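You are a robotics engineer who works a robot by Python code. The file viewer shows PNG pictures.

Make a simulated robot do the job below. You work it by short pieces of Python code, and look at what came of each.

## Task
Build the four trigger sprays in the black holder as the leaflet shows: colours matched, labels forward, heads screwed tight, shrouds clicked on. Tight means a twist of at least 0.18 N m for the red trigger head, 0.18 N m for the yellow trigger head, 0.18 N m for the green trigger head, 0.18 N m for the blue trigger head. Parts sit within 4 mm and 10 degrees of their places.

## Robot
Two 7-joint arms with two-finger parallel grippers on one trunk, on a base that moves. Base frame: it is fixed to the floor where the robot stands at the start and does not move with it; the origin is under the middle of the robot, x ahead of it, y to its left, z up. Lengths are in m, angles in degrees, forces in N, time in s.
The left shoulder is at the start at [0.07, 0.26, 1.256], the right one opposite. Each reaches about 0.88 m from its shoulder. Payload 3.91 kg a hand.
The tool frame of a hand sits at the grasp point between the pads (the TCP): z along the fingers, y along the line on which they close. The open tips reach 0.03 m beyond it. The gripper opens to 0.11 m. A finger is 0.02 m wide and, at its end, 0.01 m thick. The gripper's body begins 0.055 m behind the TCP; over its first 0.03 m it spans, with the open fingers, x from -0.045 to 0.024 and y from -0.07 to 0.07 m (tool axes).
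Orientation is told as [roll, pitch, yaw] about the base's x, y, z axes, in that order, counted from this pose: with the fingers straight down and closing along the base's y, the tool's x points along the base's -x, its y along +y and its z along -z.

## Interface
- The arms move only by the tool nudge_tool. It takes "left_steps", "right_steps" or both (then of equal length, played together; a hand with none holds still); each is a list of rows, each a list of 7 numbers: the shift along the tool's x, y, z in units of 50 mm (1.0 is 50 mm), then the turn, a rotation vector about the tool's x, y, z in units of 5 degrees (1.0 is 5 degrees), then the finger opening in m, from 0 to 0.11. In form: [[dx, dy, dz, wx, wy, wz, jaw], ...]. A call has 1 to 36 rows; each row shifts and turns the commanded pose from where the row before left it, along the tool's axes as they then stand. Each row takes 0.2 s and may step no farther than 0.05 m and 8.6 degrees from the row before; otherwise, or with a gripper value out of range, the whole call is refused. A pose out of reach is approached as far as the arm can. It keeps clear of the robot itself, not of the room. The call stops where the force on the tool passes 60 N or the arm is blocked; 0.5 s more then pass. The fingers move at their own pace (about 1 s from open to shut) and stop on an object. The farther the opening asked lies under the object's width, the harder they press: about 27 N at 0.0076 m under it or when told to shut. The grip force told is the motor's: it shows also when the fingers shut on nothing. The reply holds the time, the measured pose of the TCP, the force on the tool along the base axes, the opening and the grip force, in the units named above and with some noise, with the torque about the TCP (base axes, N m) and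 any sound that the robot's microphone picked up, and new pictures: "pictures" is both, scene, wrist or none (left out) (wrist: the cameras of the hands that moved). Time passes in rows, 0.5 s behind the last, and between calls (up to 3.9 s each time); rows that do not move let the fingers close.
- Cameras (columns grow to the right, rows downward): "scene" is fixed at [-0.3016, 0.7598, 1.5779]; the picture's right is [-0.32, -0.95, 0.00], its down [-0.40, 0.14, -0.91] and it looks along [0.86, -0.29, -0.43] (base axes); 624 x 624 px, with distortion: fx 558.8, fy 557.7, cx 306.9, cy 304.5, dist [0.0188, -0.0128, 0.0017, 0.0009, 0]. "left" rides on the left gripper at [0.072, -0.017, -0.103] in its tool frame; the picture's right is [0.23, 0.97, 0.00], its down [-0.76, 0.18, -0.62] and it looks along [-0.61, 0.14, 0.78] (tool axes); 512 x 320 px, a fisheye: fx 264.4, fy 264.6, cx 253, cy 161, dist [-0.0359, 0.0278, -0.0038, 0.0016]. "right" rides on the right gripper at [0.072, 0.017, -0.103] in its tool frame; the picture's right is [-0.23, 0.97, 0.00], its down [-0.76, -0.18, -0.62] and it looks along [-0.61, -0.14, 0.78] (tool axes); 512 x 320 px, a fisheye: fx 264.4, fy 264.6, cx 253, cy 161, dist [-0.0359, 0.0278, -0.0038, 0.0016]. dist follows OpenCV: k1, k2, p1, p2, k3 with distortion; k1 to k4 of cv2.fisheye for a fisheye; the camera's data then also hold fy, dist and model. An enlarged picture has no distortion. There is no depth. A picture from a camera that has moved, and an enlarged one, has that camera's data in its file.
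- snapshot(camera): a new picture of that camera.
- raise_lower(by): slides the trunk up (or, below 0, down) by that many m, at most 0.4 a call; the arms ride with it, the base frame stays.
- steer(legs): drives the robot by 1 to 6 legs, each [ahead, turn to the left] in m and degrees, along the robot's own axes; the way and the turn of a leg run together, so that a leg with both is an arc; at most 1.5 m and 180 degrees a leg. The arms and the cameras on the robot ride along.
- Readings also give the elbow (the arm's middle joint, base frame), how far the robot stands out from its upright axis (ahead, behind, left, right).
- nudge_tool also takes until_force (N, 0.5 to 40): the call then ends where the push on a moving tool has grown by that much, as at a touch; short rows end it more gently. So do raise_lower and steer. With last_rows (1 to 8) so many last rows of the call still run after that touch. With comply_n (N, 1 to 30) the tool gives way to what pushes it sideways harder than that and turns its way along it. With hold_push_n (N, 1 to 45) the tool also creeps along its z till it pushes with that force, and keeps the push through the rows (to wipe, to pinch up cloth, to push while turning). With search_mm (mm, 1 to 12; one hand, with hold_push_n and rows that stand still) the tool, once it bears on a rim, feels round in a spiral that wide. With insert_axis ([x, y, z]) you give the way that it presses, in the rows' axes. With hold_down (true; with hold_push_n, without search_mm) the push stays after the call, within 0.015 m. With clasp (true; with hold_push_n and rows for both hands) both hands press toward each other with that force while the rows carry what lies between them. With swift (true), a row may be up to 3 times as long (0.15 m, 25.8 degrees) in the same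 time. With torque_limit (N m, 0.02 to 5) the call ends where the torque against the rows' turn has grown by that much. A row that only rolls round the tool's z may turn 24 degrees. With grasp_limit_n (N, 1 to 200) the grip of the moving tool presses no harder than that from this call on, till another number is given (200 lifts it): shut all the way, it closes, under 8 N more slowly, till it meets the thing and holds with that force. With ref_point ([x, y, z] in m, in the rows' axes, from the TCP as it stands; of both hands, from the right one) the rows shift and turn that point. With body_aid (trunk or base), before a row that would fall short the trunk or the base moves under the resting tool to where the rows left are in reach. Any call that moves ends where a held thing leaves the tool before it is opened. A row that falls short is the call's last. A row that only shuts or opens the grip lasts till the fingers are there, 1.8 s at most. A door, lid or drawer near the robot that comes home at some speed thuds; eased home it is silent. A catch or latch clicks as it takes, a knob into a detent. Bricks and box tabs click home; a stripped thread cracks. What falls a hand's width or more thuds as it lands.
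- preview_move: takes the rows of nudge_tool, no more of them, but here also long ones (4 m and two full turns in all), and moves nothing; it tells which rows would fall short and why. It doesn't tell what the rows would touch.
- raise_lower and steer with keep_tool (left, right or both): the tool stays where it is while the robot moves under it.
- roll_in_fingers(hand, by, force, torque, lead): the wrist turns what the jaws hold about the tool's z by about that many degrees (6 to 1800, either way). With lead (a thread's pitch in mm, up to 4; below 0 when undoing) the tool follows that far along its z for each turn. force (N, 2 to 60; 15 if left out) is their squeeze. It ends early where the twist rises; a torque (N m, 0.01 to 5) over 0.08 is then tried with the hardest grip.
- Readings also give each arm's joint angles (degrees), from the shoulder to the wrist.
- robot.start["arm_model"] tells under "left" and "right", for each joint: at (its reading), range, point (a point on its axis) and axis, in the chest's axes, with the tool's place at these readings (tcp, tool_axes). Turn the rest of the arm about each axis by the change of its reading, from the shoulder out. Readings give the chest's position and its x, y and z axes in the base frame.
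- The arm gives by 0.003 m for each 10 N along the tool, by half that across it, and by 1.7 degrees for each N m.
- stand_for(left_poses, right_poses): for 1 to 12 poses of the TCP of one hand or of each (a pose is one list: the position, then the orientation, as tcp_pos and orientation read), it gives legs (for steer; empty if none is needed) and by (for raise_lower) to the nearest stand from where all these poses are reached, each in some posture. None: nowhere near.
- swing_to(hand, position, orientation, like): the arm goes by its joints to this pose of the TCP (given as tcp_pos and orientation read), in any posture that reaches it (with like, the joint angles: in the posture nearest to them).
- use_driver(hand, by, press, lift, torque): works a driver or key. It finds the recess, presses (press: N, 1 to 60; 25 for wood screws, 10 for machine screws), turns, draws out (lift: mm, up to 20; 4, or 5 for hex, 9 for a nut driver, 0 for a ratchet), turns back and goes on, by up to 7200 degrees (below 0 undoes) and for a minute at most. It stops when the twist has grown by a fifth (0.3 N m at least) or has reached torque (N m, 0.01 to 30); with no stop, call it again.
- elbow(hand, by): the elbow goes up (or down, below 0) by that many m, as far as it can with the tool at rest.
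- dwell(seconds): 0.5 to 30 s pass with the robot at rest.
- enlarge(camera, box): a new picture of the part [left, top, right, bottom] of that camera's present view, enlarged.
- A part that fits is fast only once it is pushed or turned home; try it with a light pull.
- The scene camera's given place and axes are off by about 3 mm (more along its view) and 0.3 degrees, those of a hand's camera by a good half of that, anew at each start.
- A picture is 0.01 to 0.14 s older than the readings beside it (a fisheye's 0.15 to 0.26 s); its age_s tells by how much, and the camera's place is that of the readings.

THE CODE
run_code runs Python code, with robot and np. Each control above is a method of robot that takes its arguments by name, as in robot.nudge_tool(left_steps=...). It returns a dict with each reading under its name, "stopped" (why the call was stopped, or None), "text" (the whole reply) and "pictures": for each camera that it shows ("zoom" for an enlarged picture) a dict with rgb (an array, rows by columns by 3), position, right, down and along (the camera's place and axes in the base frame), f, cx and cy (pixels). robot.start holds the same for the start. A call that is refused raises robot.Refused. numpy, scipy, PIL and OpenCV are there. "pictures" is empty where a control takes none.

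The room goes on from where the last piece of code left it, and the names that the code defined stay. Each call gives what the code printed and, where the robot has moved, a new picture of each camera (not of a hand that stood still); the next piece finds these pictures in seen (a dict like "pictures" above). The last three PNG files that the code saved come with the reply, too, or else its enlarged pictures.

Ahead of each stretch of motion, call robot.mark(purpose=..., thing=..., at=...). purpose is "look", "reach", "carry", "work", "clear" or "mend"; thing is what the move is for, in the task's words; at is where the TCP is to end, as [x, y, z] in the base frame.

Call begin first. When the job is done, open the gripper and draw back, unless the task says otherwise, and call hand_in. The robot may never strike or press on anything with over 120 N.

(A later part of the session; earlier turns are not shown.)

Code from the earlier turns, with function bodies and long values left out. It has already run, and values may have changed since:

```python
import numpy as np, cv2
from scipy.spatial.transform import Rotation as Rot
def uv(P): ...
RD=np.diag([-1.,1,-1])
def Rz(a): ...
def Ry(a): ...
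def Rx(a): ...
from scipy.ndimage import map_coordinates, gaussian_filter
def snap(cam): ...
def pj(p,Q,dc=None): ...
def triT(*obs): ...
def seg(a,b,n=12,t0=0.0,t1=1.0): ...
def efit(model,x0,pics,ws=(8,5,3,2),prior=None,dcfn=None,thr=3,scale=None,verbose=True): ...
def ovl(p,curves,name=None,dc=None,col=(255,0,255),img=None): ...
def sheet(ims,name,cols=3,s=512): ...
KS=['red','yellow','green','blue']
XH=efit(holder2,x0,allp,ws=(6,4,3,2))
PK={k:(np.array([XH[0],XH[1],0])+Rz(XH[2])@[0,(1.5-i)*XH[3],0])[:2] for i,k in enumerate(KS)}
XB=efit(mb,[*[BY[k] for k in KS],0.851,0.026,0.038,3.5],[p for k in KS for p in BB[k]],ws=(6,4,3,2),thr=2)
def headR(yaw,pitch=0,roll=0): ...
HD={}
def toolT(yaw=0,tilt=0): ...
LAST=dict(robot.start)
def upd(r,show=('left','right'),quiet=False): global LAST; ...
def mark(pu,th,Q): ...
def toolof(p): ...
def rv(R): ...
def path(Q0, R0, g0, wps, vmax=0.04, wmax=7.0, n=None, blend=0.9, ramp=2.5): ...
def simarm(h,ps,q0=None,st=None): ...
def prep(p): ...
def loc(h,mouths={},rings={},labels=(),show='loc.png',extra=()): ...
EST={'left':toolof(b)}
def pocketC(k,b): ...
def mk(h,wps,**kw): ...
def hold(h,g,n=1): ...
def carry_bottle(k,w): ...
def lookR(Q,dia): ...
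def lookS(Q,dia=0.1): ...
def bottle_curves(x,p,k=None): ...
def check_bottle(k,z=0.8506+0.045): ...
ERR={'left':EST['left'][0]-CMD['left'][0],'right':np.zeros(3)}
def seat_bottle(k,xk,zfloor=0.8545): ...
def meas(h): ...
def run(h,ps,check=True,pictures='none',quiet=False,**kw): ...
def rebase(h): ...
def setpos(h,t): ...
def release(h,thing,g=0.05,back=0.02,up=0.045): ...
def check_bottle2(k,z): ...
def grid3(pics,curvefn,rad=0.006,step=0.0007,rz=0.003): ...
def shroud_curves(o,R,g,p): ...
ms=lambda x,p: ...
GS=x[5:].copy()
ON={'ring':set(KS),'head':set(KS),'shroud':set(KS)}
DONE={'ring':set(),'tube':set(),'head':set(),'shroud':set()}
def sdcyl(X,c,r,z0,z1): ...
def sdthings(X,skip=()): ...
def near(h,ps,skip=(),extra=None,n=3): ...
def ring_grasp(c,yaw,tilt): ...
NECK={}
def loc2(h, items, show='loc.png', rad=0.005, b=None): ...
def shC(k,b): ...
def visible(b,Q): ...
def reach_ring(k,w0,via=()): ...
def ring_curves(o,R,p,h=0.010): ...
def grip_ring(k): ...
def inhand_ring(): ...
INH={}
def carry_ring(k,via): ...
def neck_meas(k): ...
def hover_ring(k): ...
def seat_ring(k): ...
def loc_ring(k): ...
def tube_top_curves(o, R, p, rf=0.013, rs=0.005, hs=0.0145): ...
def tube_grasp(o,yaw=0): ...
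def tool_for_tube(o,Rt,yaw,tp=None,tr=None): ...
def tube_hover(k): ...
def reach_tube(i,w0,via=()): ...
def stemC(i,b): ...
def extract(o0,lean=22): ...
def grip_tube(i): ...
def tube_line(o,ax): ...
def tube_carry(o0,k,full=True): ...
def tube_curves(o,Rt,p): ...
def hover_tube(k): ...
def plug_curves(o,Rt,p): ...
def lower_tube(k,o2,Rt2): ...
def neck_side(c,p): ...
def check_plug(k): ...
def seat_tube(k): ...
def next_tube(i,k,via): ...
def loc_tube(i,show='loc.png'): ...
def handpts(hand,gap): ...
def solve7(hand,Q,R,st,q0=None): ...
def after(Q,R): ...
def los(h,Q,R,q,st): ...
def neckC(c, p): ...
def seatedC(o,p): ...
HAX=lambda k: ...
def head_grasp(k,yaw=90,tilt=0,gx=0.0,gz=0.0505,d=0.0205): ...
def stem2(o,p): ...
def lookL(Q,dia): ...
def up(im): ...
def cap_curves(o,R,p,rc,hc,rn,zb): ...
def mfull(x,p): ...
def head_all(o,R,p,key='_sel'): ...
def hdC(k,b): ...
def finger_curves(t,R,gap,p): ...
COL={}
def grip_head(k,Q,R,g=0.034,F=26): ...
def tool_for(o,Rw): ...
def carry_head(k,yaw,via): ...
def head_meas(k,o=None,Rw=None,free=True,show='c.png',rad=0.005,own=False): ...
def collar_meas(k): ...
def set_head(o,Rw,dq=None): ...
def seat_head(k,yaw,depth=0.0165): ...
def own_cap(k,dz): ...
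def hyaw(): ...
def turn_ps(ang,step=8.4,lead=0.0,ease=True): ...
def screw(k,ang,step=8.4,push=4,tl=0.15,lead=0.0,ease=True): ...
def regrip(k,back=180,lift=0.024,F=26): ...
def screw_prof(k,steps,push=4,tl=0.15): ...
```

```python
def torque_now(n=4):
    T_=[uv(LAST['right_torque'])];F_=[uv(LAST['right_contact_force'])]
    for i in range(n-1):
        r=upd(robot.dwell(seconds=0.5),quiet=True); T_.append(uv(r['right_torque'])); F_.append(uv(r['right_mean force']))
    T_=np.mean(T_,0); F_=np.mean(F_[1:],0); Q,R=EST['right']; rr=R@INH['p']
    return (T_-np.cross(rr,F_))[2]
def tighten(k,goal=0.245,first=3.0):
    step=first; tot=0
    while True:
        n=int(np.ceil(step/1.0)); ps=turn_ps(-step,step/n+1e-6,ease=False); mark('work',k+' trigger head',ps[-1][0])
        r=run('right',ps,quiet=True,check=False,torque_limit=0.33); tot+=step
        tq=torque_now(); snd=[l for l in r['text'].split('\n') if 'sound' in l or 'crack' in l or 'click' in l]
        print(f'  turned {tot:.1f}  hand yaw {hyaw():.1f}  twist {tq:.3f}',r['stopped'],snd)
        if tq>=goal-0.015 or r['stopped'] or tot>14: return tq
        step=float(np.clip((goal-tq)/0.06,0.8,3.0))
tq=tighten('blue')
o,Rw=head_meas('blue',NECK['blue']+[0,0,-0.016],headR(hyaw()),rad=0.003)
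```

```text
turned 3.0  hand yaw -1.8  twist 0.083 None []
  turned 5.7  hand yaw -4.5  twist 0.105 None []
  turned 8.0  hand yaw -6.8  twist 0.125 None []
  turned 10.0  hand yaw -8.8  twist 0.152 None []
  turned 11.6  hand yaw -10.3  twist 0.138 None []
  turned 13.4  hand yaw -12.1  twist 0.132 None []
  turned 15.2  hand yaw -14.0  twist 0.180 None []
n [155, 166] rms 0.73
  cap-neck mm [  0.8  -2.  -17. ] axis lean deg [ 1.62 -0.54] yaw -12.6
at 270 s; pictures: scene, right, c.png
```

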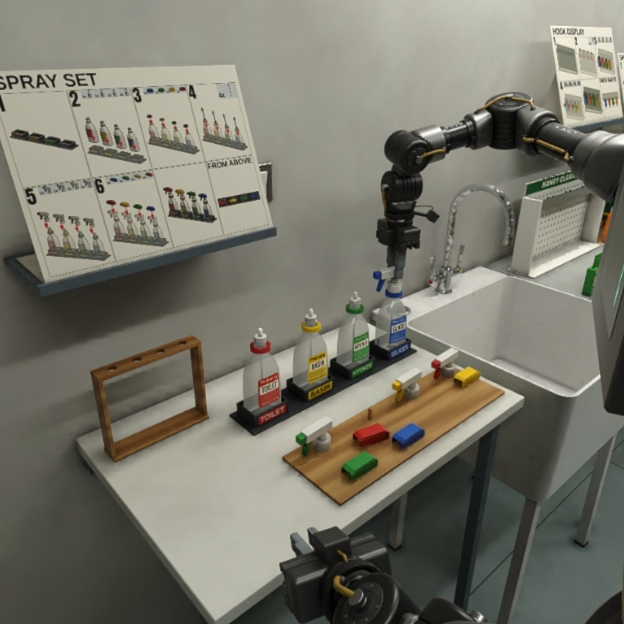

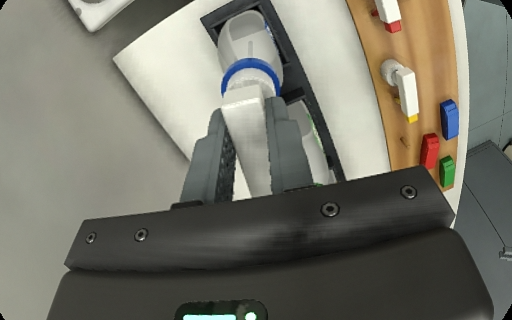

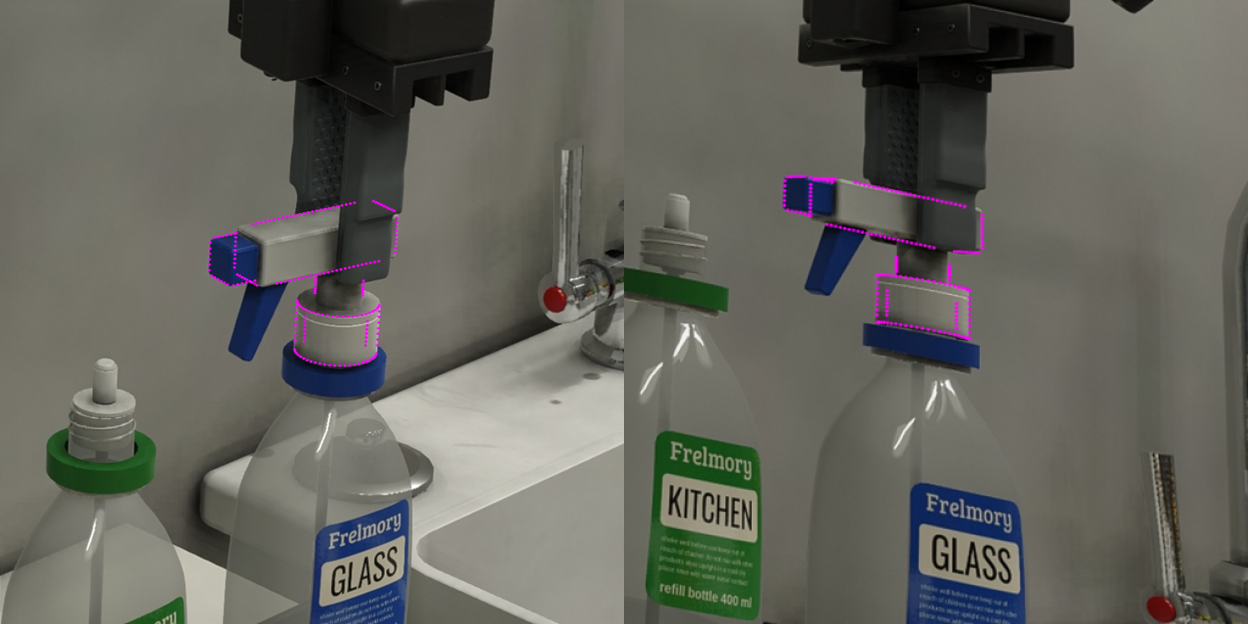

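```python
print(XH,PK,GS,ON,DONE)
c=NECK['blue']
ims=[lookS(c+[0,0,-0.06],0.3)['rgb'],lookS(np.array([0.815,0.03,0.96]),0.62)['rgb'],up(lookL(c+[0,0,-0.06],0.3)['rgb']),snap('right')['rgb']]
sheet(ims,'a.png',2,624)
```

```text
[0.8149 0.0334 0.0885 0.1357 0.0332 0.0451 0.0048 0.8831 0.0353 0.8584 0.875 ] {'red': array([0.8146, 0.2371]), 'yellow': array([0.8148, 0.1013]), 'green': array([ 0.815 , -0.0344]), 'blue': array([ 0.8152, -0.1702])} [ 0.025   0.0128  0.0326 -0.005   0.0376 -0.0249  0.0131 -0.01  ] {'ring': set(), 'head': {'yellow', 'green', 'red'}, 'shroud': {'yellow', 'green', 'blue', 'red'}} {'ring': {'red', 'green', 'blue', 'yellow'}, 'tube': {'red', 'green', 'blue', 'yellow'}, 'head': set(), 'shroud': set()}
at 270 s; pictures: a.png
```

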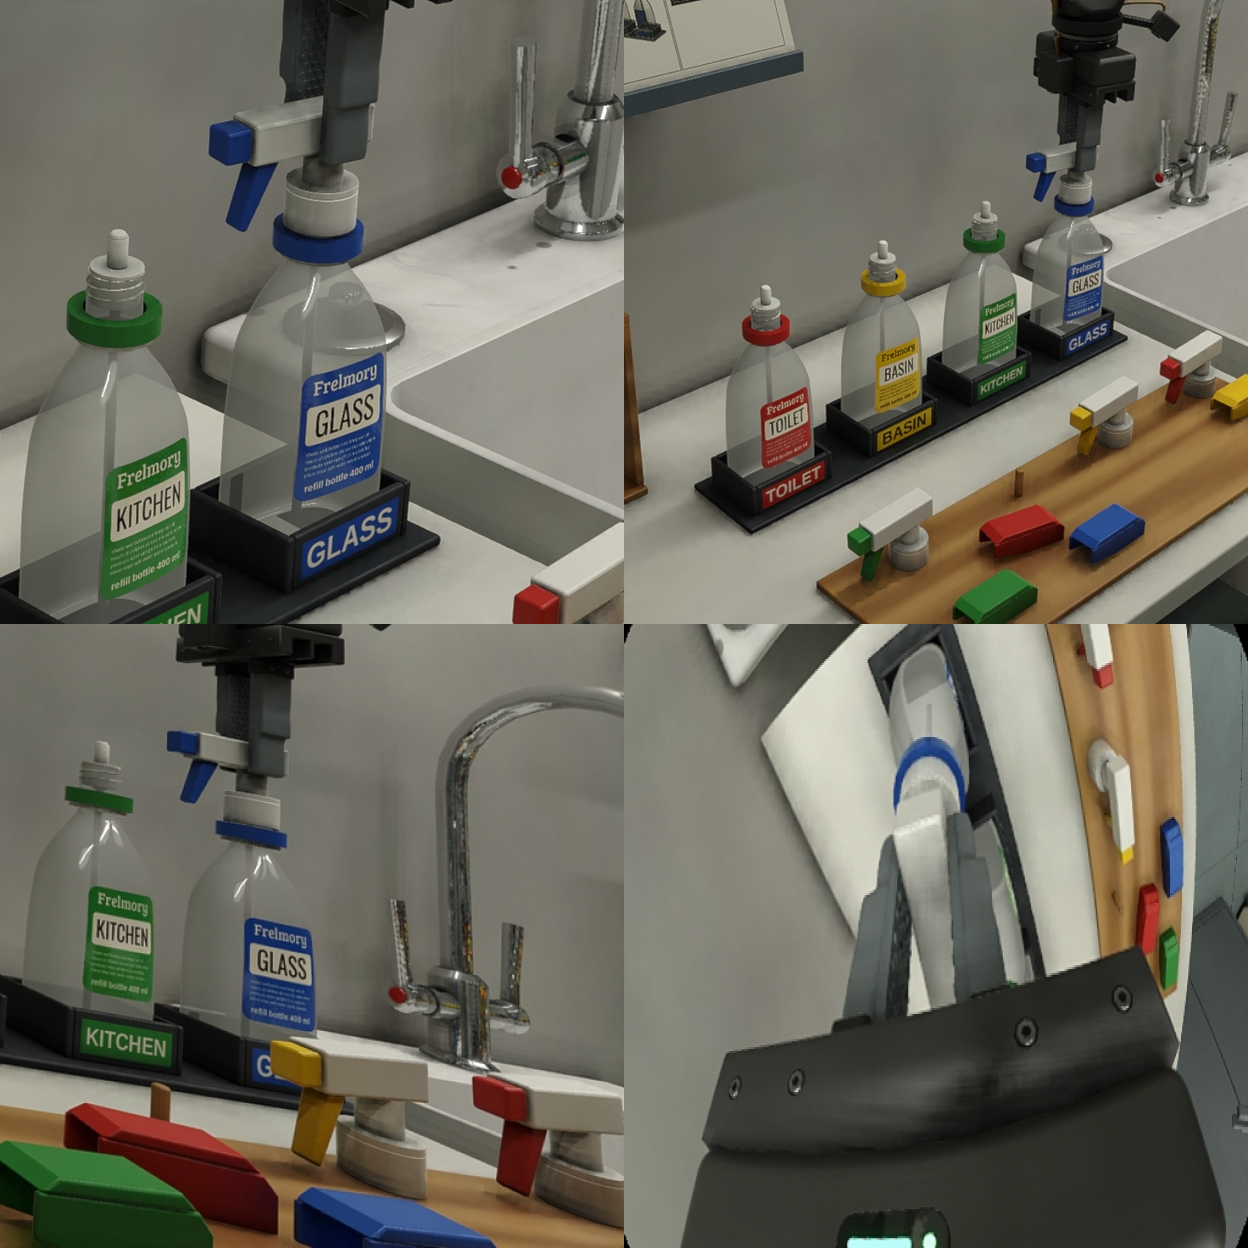

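```python
print(XB)
PL={}
ims=[]
for k in ['green','blue']:
    c=np.r_[PK[k],0.92]+[-0.026,0,0]
    PL[k]=[lookS(c,0.13),lookL(c,0.13)]
    ims+=[PL[k][0]['rgb'],up(PL[k][1]['rgb'])]
    print([p['rgb'].shape for p in PL[k]])
sheet(ims,'a.png',2,624)
```

```text
[  -8.4475 -117.8189  -89.184    10.4009    0.8506    0.0272    0.0393    3.3625]
[(624, 624, 3), (512, 512, 3)]
[(624, 624, 3), (512, 512, 3)]
at 270 s; pictures: a.png
```

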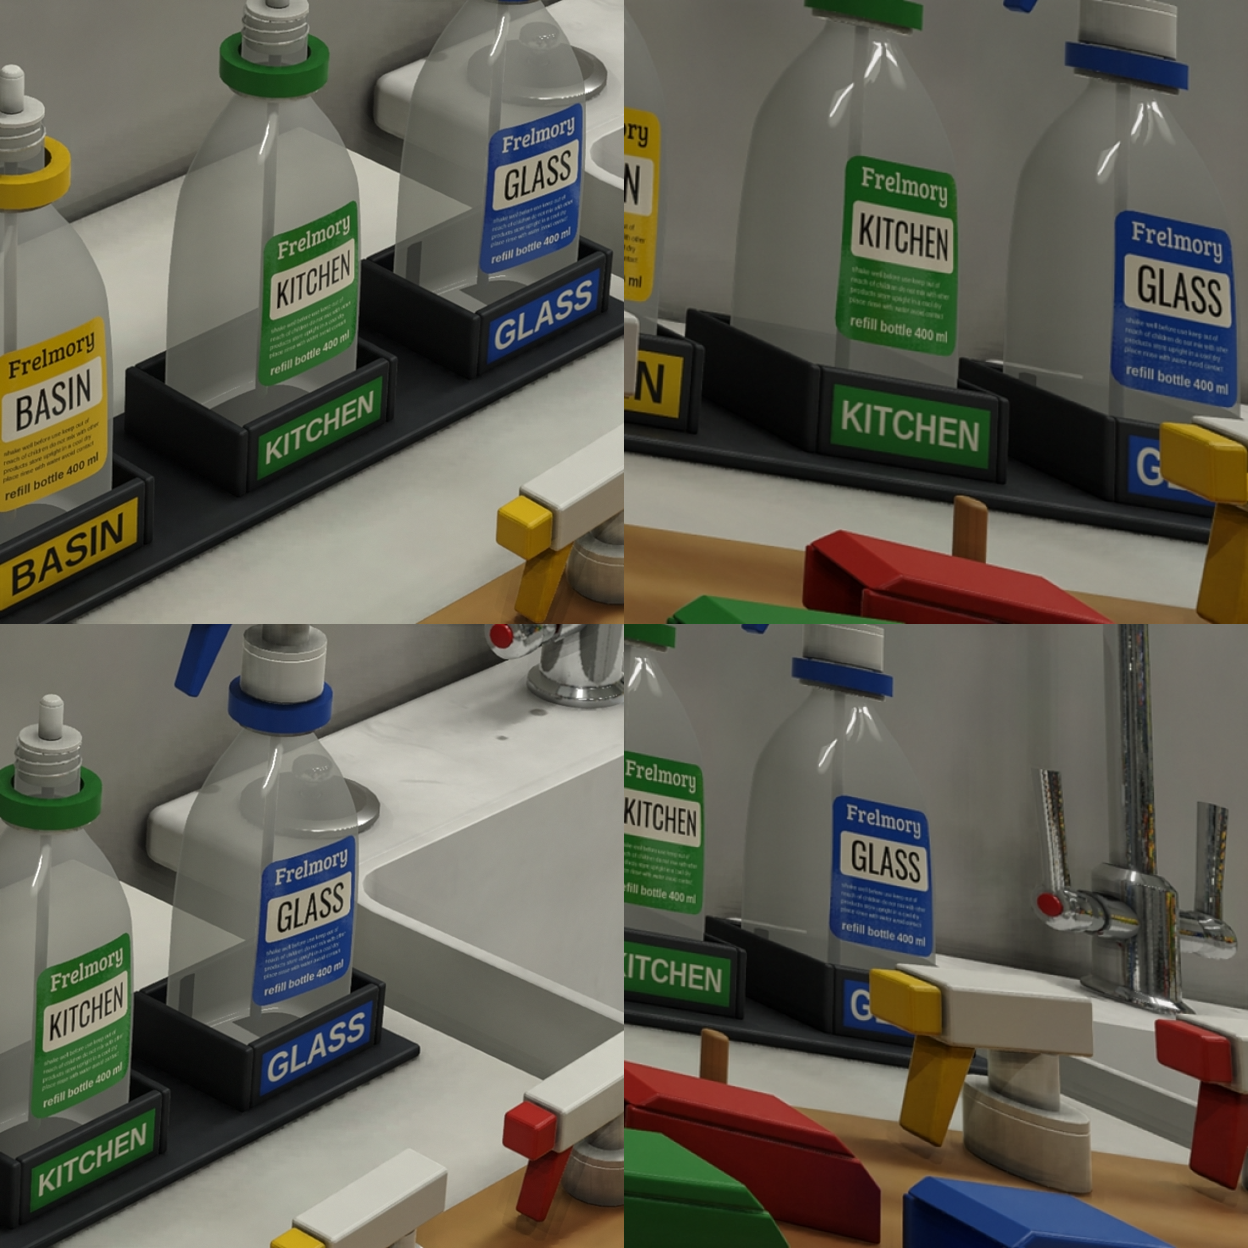

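```python
def label_curves(c,yaw,g):
    w,z0,z1,a0,cv=g
    f=lambda y:np.c_[-(a0-cv*(np.abs(y)/w)**3),y]
    ys=np.linspace(-w*0.75,w*0.75,16); R=Rz(yaw)[:2,:2]
    top=f(ys)@R.T+c; e=f(np.array([-w,w]))@R.T+c
    return [np.c_[top,np.full(16,z1)],np.c_[top,np.full(16,z0)],seg([*e[0],z0+0.006],[*e[0],z1-0.006],18),seg([*e[1],z0+0.006],[*e[1],z1-0.006],18)]
pS,pL=PL['green']; sc=512/624
def Lp(u,v): return (511-(u-624)*sc,511-v*sc)
for (a,b_) in [((266,238),(848,157)),((356,198),(955,174)),((258,388),(836,338)),((354,340),(954,356))]:
    print(triT((pS,*a),(pL,*Lp(*b_))))
```

```text
(array([ 0.7931, -0.0105,  0.9581]), [0.3, 0.3])
(array([ 0.7905, -0.0579,  0.9601]), [0.1, 0.1])
(array([ 0.7916, -0.0083,  0.8926]), [0.0, 0.0])
(array([ 0.7913, -0.0622,  0.8938]), [0.2, 0.2])
at 270 s; pictures: none, as the robot has not moved
```

```python
def lab_pics(k):
    c=np.r_[PK[k],0.925]+[-0.026,0,0]; return [lookS(c,0.13),lookL(c,0.13)]
PL={k:lab_pics(k) for k in KS}
g0=np.array([0.0262,0.892,0.960,0.0272,0.003])
ck=NECK['green'][:2]
m=lambda x,p:label_curves(ck,x[0],x[1:])
x=efit(m,np.r_[0,g0],PL['green'],ws=(6,4,3,2),prior=lambda x:np.r_[(x[4]-0.0272)/0.001,(x[5]-0.003)/0.001]); print(x); GLB=x[1:]
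ims=[]
for k in KS:
    best=None
    m=lambda x,p:label_curves(NECK[k][:2]+x[1:3],x[0],GLB)
    sc_=[]
    for y in np.arange(-15,15.1,1):
        s=0
        for p in PL[k]:
            prep(p); U=pj(p,np.vstack(m(np.r_[y,0,0],p))); s+=map_coordinates(p['_m'],[U[:,1],U[:,0]],order=1).sum()
        sc_.append((s,y))
    y=max(sc_)[1]
    x=efit(m,np.r_[y,0,0],PL[k],ws=(5,3,2),prior=lambda x:x[1:3]/0.0005); print(k,y,x)
    ims+=[ovl(p,m(x,p)) for p in PL[k]] if k in('blue','green') else []
sheet(ims,'a.png',2,624)
```

```text
n [68, 62] rms 0.61
[0.1007 0.0261 0.8937 0.9602 0.0267 0.0031]
n [61, 63] rms 0.75
red -1.0 [-0.3879 -0.0003  0.0002]
n [62, 65] rms 0.73
yellow -3.0 [-2.6278  0.0001  0.0003]
n [68, 62] rms 0.61
green 0.0 [ 0.1421 -0.      0.0001]
n [65, 64] rms 0.62
blue -6.0 [-6.1396  0.0006 -0.0005]
at 270 s; pictures: a.png
```

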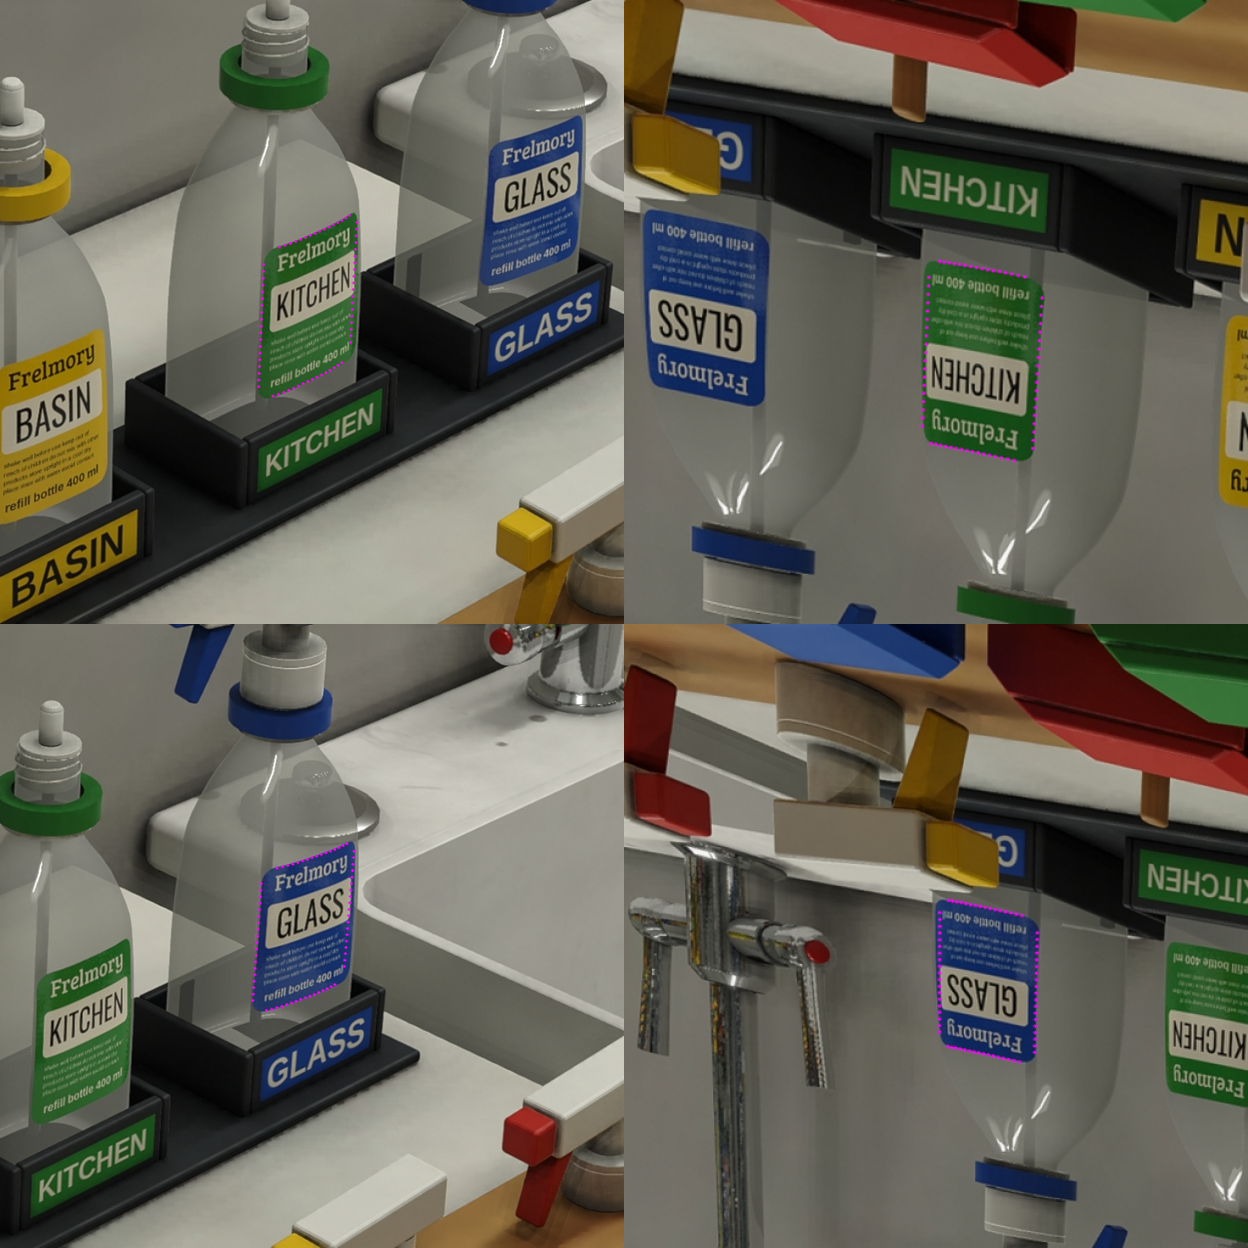

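```python
print('before',torque_now(3))
ps=turn_ps(-2.5,0.85,ease=False); mark('work','blue trigger head',ps[-1][0])
r=run('right',ps,check=False,torque_limit=0.12)
print('after',torque_now(4),hyaw())
def bottle_yaw(k,y0=None):
    pp=lab_pics(k); m=lambda x,p:label_curves(NECK[k][:2]+x[1:3],x[0],GLB); sc_=[]
    for y in np.arange(-15,15.1,1):
        s=0
        for p in pp:
            prep(p); U=pj(p,np.vstack(m(np.r_[y,0,0],p))); s+=map_coordinates(p['_m'],[U[:,1],U[:,0]],order=1).sum()
        sc_.append((s,y))
    x=efit(m,np.r_[max(sc_)[1],0,0],pp,ws=(5,3,2),prior=lambda x:x[1:3]/0.0005,verbose=False); print('  bottle',k,'yaw %.1f'%x[0],(x[1:]*1000).round(1)); return x[0]
bottle_yaw('blue'); bottle_yaw('green'); o,Rw=head_meas('blue')
```

```text
before 0.13333333333333333
t 271.6 stopped: stopped in row 3 (right hand): the torque grew by the amount asked; the commanded pose is now the measured one
  right [ 0.8138 -0.1682  1.0922] rpy [ 0.  0. 76.] gap 0.0187 grip 26.9 F [0.1 0.2 0. ] T [-0.02  0.01 -0.02] q [ 107.   49. -118.   94.  -74.   10.   84.]
  > right joints allow a turn about the tool's z of: [90.0, -260.0]
  > stopped in row 3 (right hand): the torque grew by the amount asked; the commanded pose is now the measured one
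  est [ 0.8166 -0.1694  1.0912] meas [ 0.8154 -0.1683  1.0911]
after 0.002499999999999999 -14.000000000000053
  bottle blue yaw -5.7 [ 0.7 -0.4]
  bottle green yaw 0.2 [-0.   0.2]
n [159, 169] rms 0.72
  cap-neck mm [  1.3  -1.9 -16.9] axis lean deg [ 1.29 -0.31] yaw -13.1
at 273 s; pictures: scene, c.png
```

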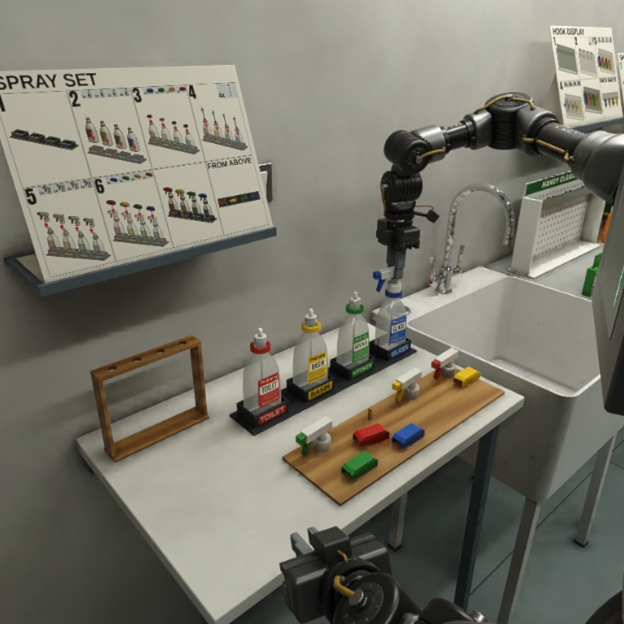

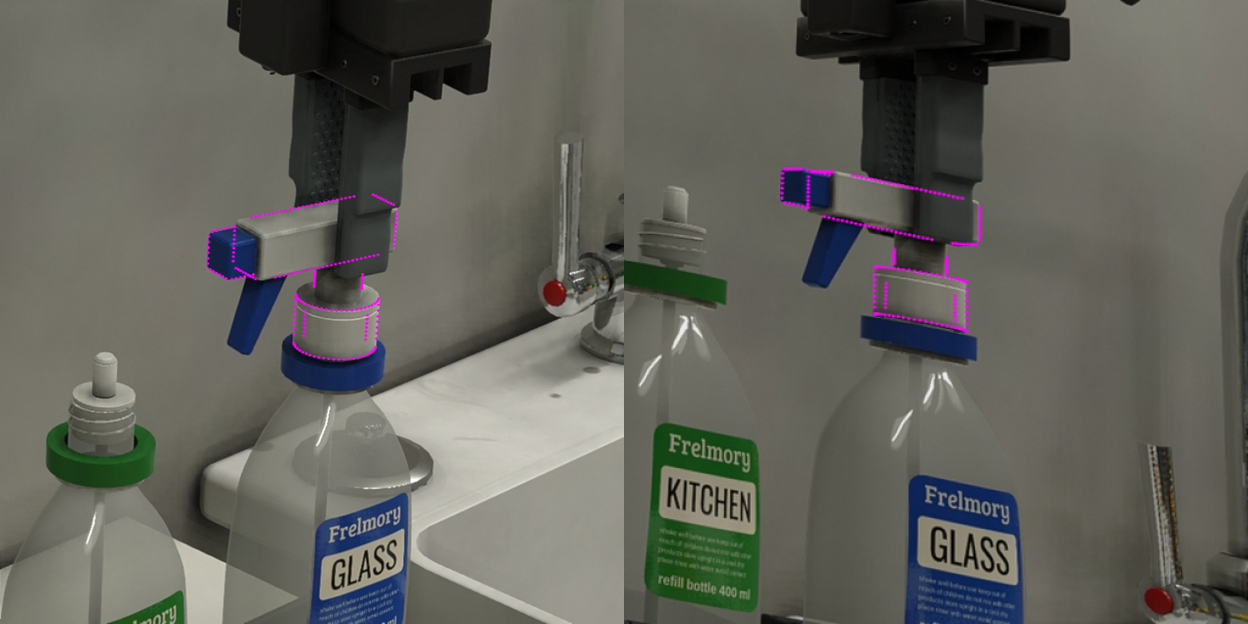

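```python
print(COL['blue']-NECK['blue'])
ps=turn_ps(-2.0,0.51,ease=False); mark('work','blue trigger head',ps[-1][0])
r=run('right',ps,check=False,torque_limit=0.30)
print(r['right_torque'],r['right_contact_force'],hyaw())
r=upd(robot.dwell(seconds=0.5),('right',))
bottle_yaw('blue'); o,Rw=head_meas('blue',show=None)
```

```text
[ 0.0006 -0.0001 -0.0186]
t 274.5 stopped: stopped in row 4 (right hand): the torque grew by the amount asked; the commanded pose is now the measured one
  right [ 0.8136 -0.1683  1.0921] rpy [ 0.   0.1 74.9] gap 0.0187 grip 27.0 F [-0.3  0.   0.6] T [-0.   -0.03  0.06] q [ 107.   49. -118.   94.  -74.   10.   85.]
  > right joints allow a turn about the tool's z of: [90.0, -260.0]
  > stopped in row 4 (right hand): the torque grew by the amount asked; the commanded pose is now the measured one
  est [ 0.8166 -0.1694  1.0912] meas [ 0.815  -0.1686  1.0917]
[0.01, -0.03, 0.06] [-0.3, -0.1, 0.6] -15.10000000000005
t 275.0 stopped: None
  right [ 0.8135 -0.1682  1.0921] rpy [ 0.   0.1 74.9] gap 0.0187 grip 26.9 F [ 0.2 -0.1  0.1] T [ 0.02 -0.04  0.03] q [ 107.   49. -118.   94.  -74.   10.   85.]
  bottle blue yaw -6.1 [ 0.7 -0.3]
n [157, 169] rms 0.72
  cap-neck mm [  1.3  -1.4 -16.9] axis lean deg [ 1.44 -0.41] yaw -13.9
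at 275 s; pictures: scene, 701_zoom.png, 702_zoom.png, 703_zoom.png
```

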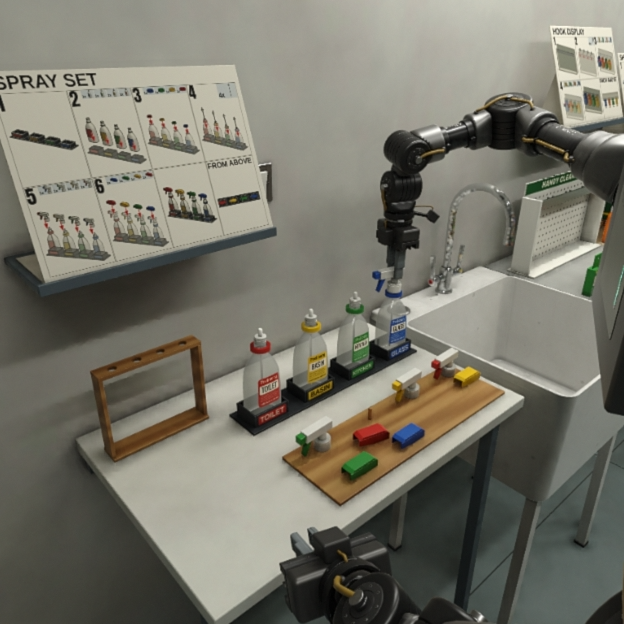

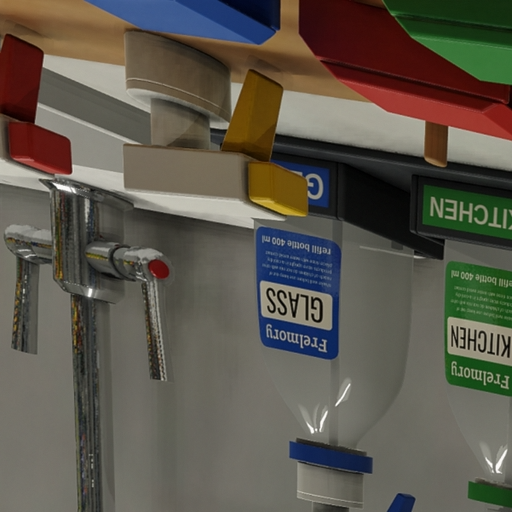

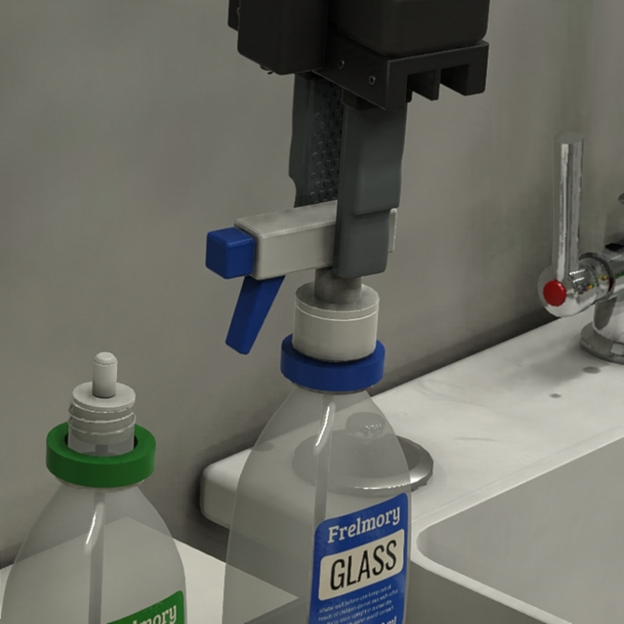

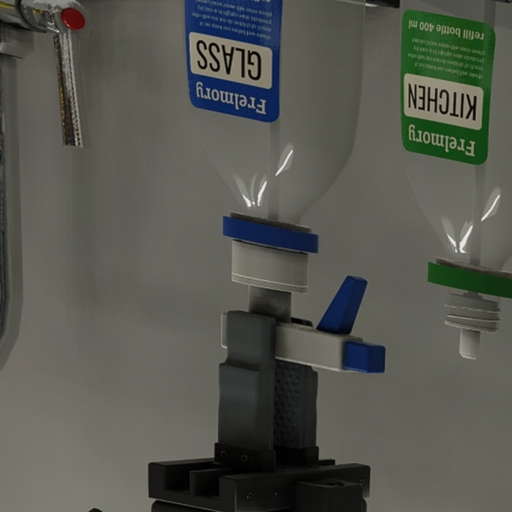

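```python
ps=turn_ps(9.0,2.3); mark('work','blue trigger head',ps[-1][0])
r=run('right',ps,check=False,torque_limit=0.12)
print(hyaw())
bottle_yaw('blue'); o,Rw=head_meas('blue')
```

```text
t 276.3 stopped: None
  right [ 0.813  -0.1685  1.092 ] rpy [ 0.  -0.1 83.8] gap 0.0187 grip 27.1 F [-1.5  0.3 -0.2] T [-0.05  0.07  0.02] q [ 107.   49. -118.   94.  -74.   10.   77.]
  > right joints allow a turn about the tool's z of: [90.0, -250.0]
-6.100000000000051
  bottle blue yaw 2.4 [ 0.2 -0.5]
n [158, 163] rms 0.75
  cap-neck mm [  0.7  -1.5 -17. ] axis lean deg [ 1.35 -0.41] yaw -5.4
at 276 s; pictures: scene, right, c.png
```

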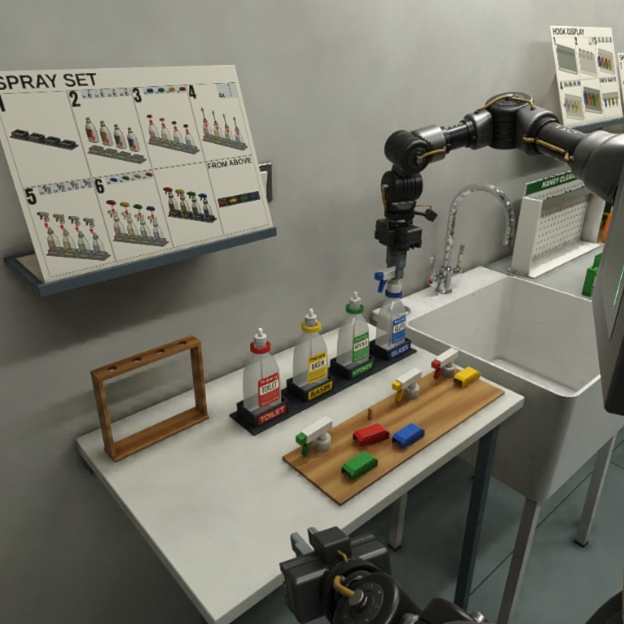

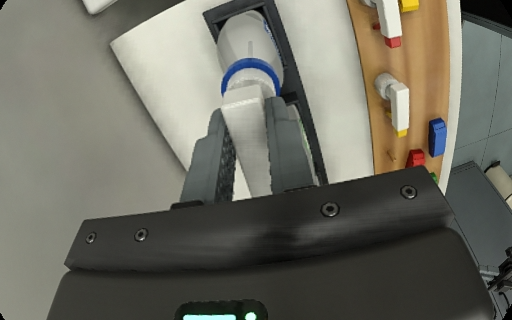

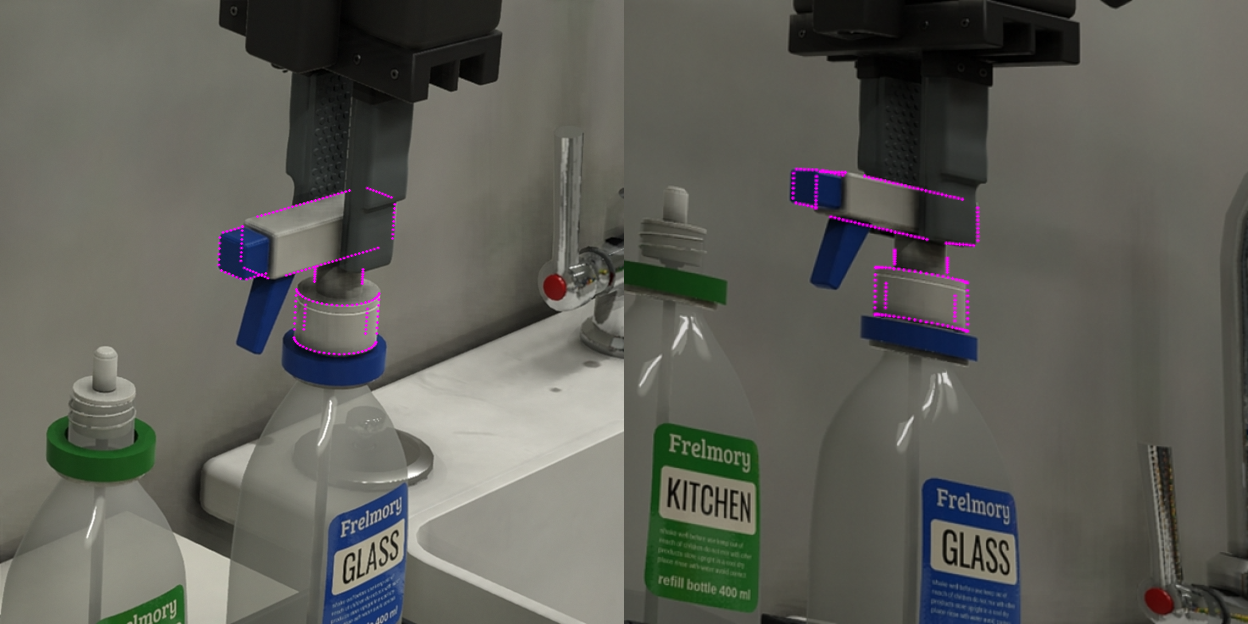

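```python
print(HD)
HEADYAW={'blue':-5.4}
Qg,Rg=head_grasp('green',270,0,gz=0.0495); print(Qg,Rot.from_matrix(Rg@RD.T).as_euler('xyz',degrees=True))
Q,R=EST['right']
def plan_to_green(Q,R):
    return path(Q,R,0.034,[(Q+[0,0,0.045],R,0.034),(np.array([0.73,0.0,1.13]),toolT(170,0),0.034),(Qg-Rg[:,2]*0.10,toolT(262,0),0.034),(Qg-Rg[:,2]*0.04,Rg,0.034,0.5)],blend=1.0,wmax=8.0)
ps=plan_to_green(Q-ERR['right'],R); simarm('right',ps); DONE['head'].add('blue'); print(near('right',ps[2:]))
```

```text
{'green': array([0.6483, 0.2171, 0.857 , 0.7081, 3.05  ]), 'blue': array([0.6484, 0.0814, 0.8572, 0.7683, 3.05  ]), 'yellow': array([ 0.6483, -0.0542,  0.8573,  0.6501,  3.05  ]), 'red': array([ 0.6482, -0.1896,  0.8577,  0.4245,  3.05  ])}
[0.6483 0.2209 0.9269] [  0.      -3.05   -89.2919]
  sim right 29 rows; err 0.000 margin 11 hand-shelf 0.061 arm-shelf 0.109 q7 -80..78 end q [  89.  -12. -122.   59.  -65.   15.  -80.]
[('bottle blue', 14.8), ('head green', 22.3), ('bottle green', 50.8)]
(Q0, R0, g0, wps, vmax=0.04, wmax=7.0, n=None, blend=0.9, ramp=2.5)
at 276 s; pictures: none, as the robot has not moved
```

```python
w=release('right','blue trigger head',g=0.034,back=0.0,up=0.045)
ps=plan_to_green(*EST['right']); mark('reach','green trigger head',Qg)
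r=run('right',ps)
b=snap('right'); b=loc2('right',[hdC('green',b)],b=b); t,Rt=toolof(b); print(t,EST['right'][0],(t-EST['right'][0])*1000)
```

```text
t 283.0 stopped: None
  right [0.6473 0.2239 0.9681] rpy [ -0.1  -3.2 -89. ] gap 0.0337 grip 0.1 F [ 0.7 -0.5  0. ] T [-0.03  0.02  0.01] q [  90.  -13. -126.   59.  -62.   18.  -78.]
  > right joints allow a turn about the tool's z of: [260.0, -110.0]
n [117] rms 0.69
  cor [ 2.1  2.4 -1.1] [0.04 0.04 0.01]
[0.6484 0.2253 0.9671] [0.6482 0.223  0.9668] [0.2152 2.2699 0.2747]
at 283 s; pictures: scene, right, loc.png
```

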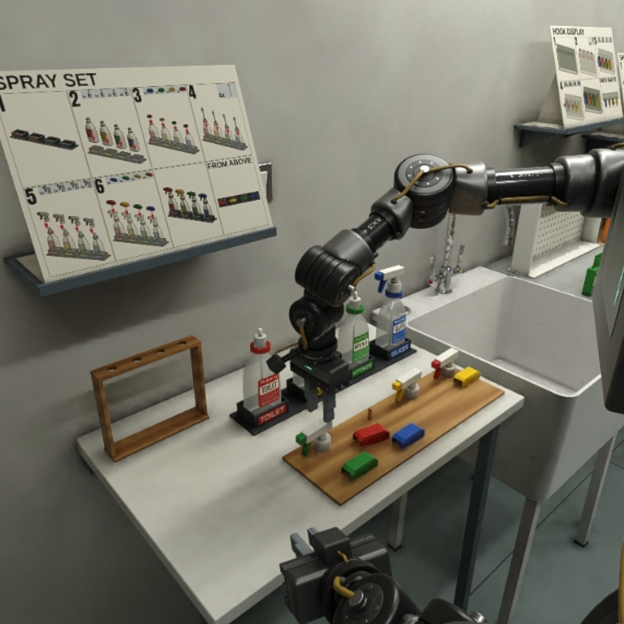

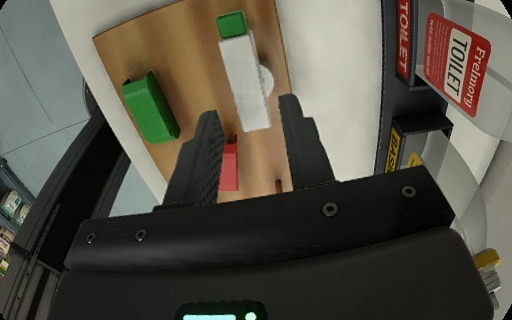

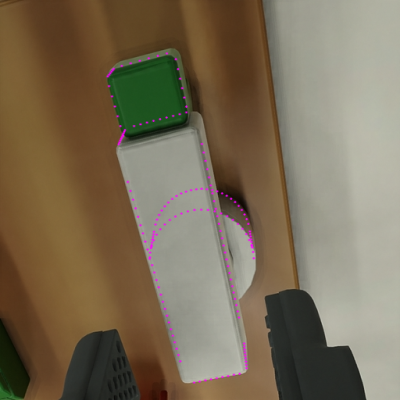

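```python
b=snap('right'); pc=pocketC('red',b)
b=loc2('right',[hdC('green',b),shC('green',b),(pc[0],0.13)],b=b); t,Rt=toolof(b); print(t,(t-EST['right'][0])*1000, np.degrees(rv(Rt@EST['right'][1].T)))
```

```text
n [114, 91, 81] rms 0.58
  cor [ 2.   2.2 -2. ] [-0.02 -0.01 -0.14]
[0.6482 0.225  0.9663] [-0.0418  2.0229 -0.5183] [-0.2932  0.1371  0.1606]
at 283 s; pictures: loc.png
```

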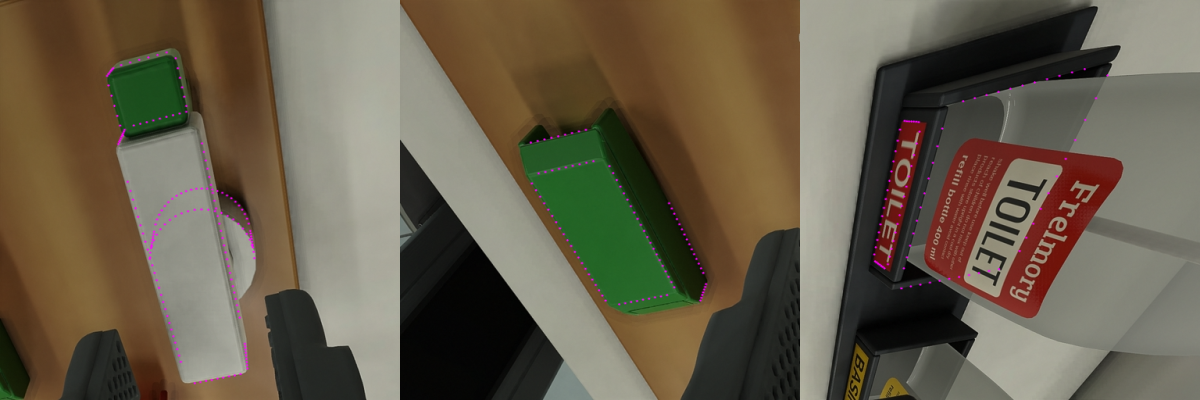

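```python
setpos('right',t)
ob,Rb=head_meas('blue',NECK['blue']+[0.0007,-0.0015,-0.017],headR(-5.4),show=None); bottle_yaw('blue')
mark('reach','green trigger head',Qg)
r=grip_head('green',Qg,Rg)
```

```text
err mm [-0.   2.  -0.5]
n [175, 185] rms 0.62
  cap-neck mm [ -0.   -0.6 -16.4] axis lean deg [ 0.42 -0.13] yaw -5.9
  bottle blue yaw 3.0 [ 0.2 -0.6]
t 285.1 stopped: None
  right [0.6479 0.2208 0.9276] rpy [ -0.1  -3.2 -89.2] gap 0.0186 grip 26.4 F [-0.1 -0.2  0.2] T [ 0.03  0.01 -0.02] q [  85.  -14. -126.   55.  -61.   16.  -80.]
  > right joints allow a turn about the tool's z of: [270.0, -110.0]
at 285 s; pictures: scene, right, 722_zoom.png, 723_zoom.png, 724_zoom.png
```

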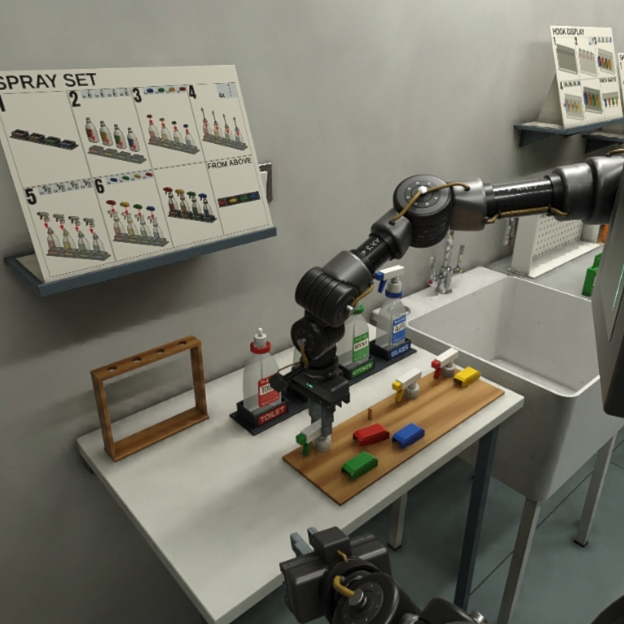

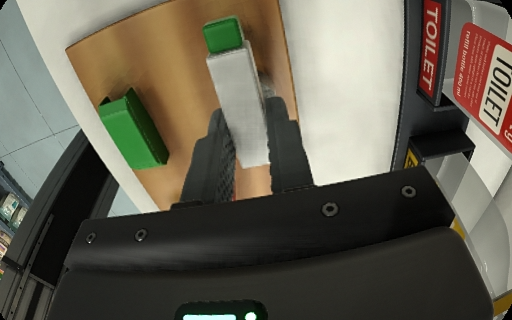

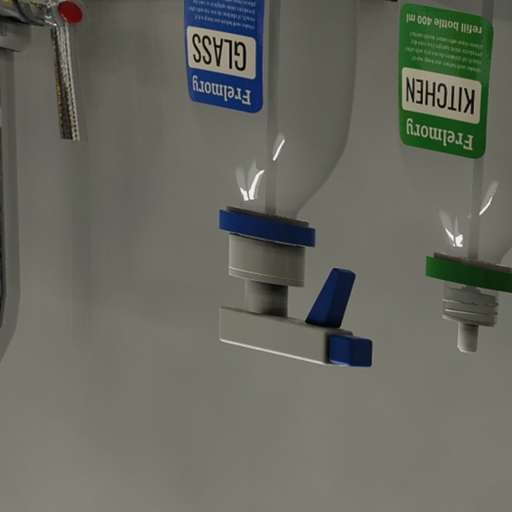

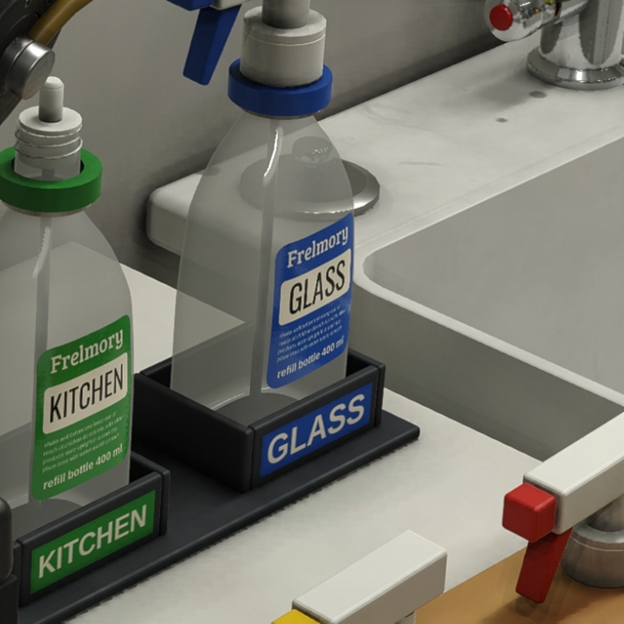

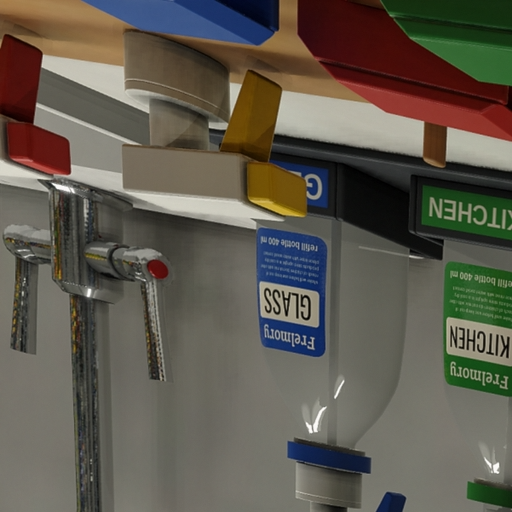

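```python
INH['R']=INH['R']@Ry(0.8)
r=carry_head('green',8,[(np.array([0.66,0.15,1.03]),3),(np.array([0.76,0.0,1.085]),7)])
o,Rw=head_meas('green',own=True)
```

```text
sim right 16 rows; err 0.000 margin 10 hand-shelf 0.073 arm-shelf 0.118 q7 -106..-70 end q [ 111.   29. -126.   86.  -65.   20. -106.]
[('bottle green', 7.4), ('bottle blue', 55.5), ('shroud red', 61.2)]
t 288.7 stopped: None
  right [ 0.8138 -0.0342  1.1185] rpy [  0.    0.7 -81.8] gap 0.0186 grip 26.5 F [-1.2 -0.  -0.4] T [0.03 0.03 0.01] q [ 110.   30. -124.   86.  -67.   19. -107.]
  > right joints allow a turn about the tool's z of: [280.0, -70.0]
n [149, 151] rms 0.72
  cap-neck mm [ 0.2 -1.1  9.4] axis lean deg [ 0.59 -0.03] yaw 8.6
at 289 s; pictures: scene, right, c.png
```

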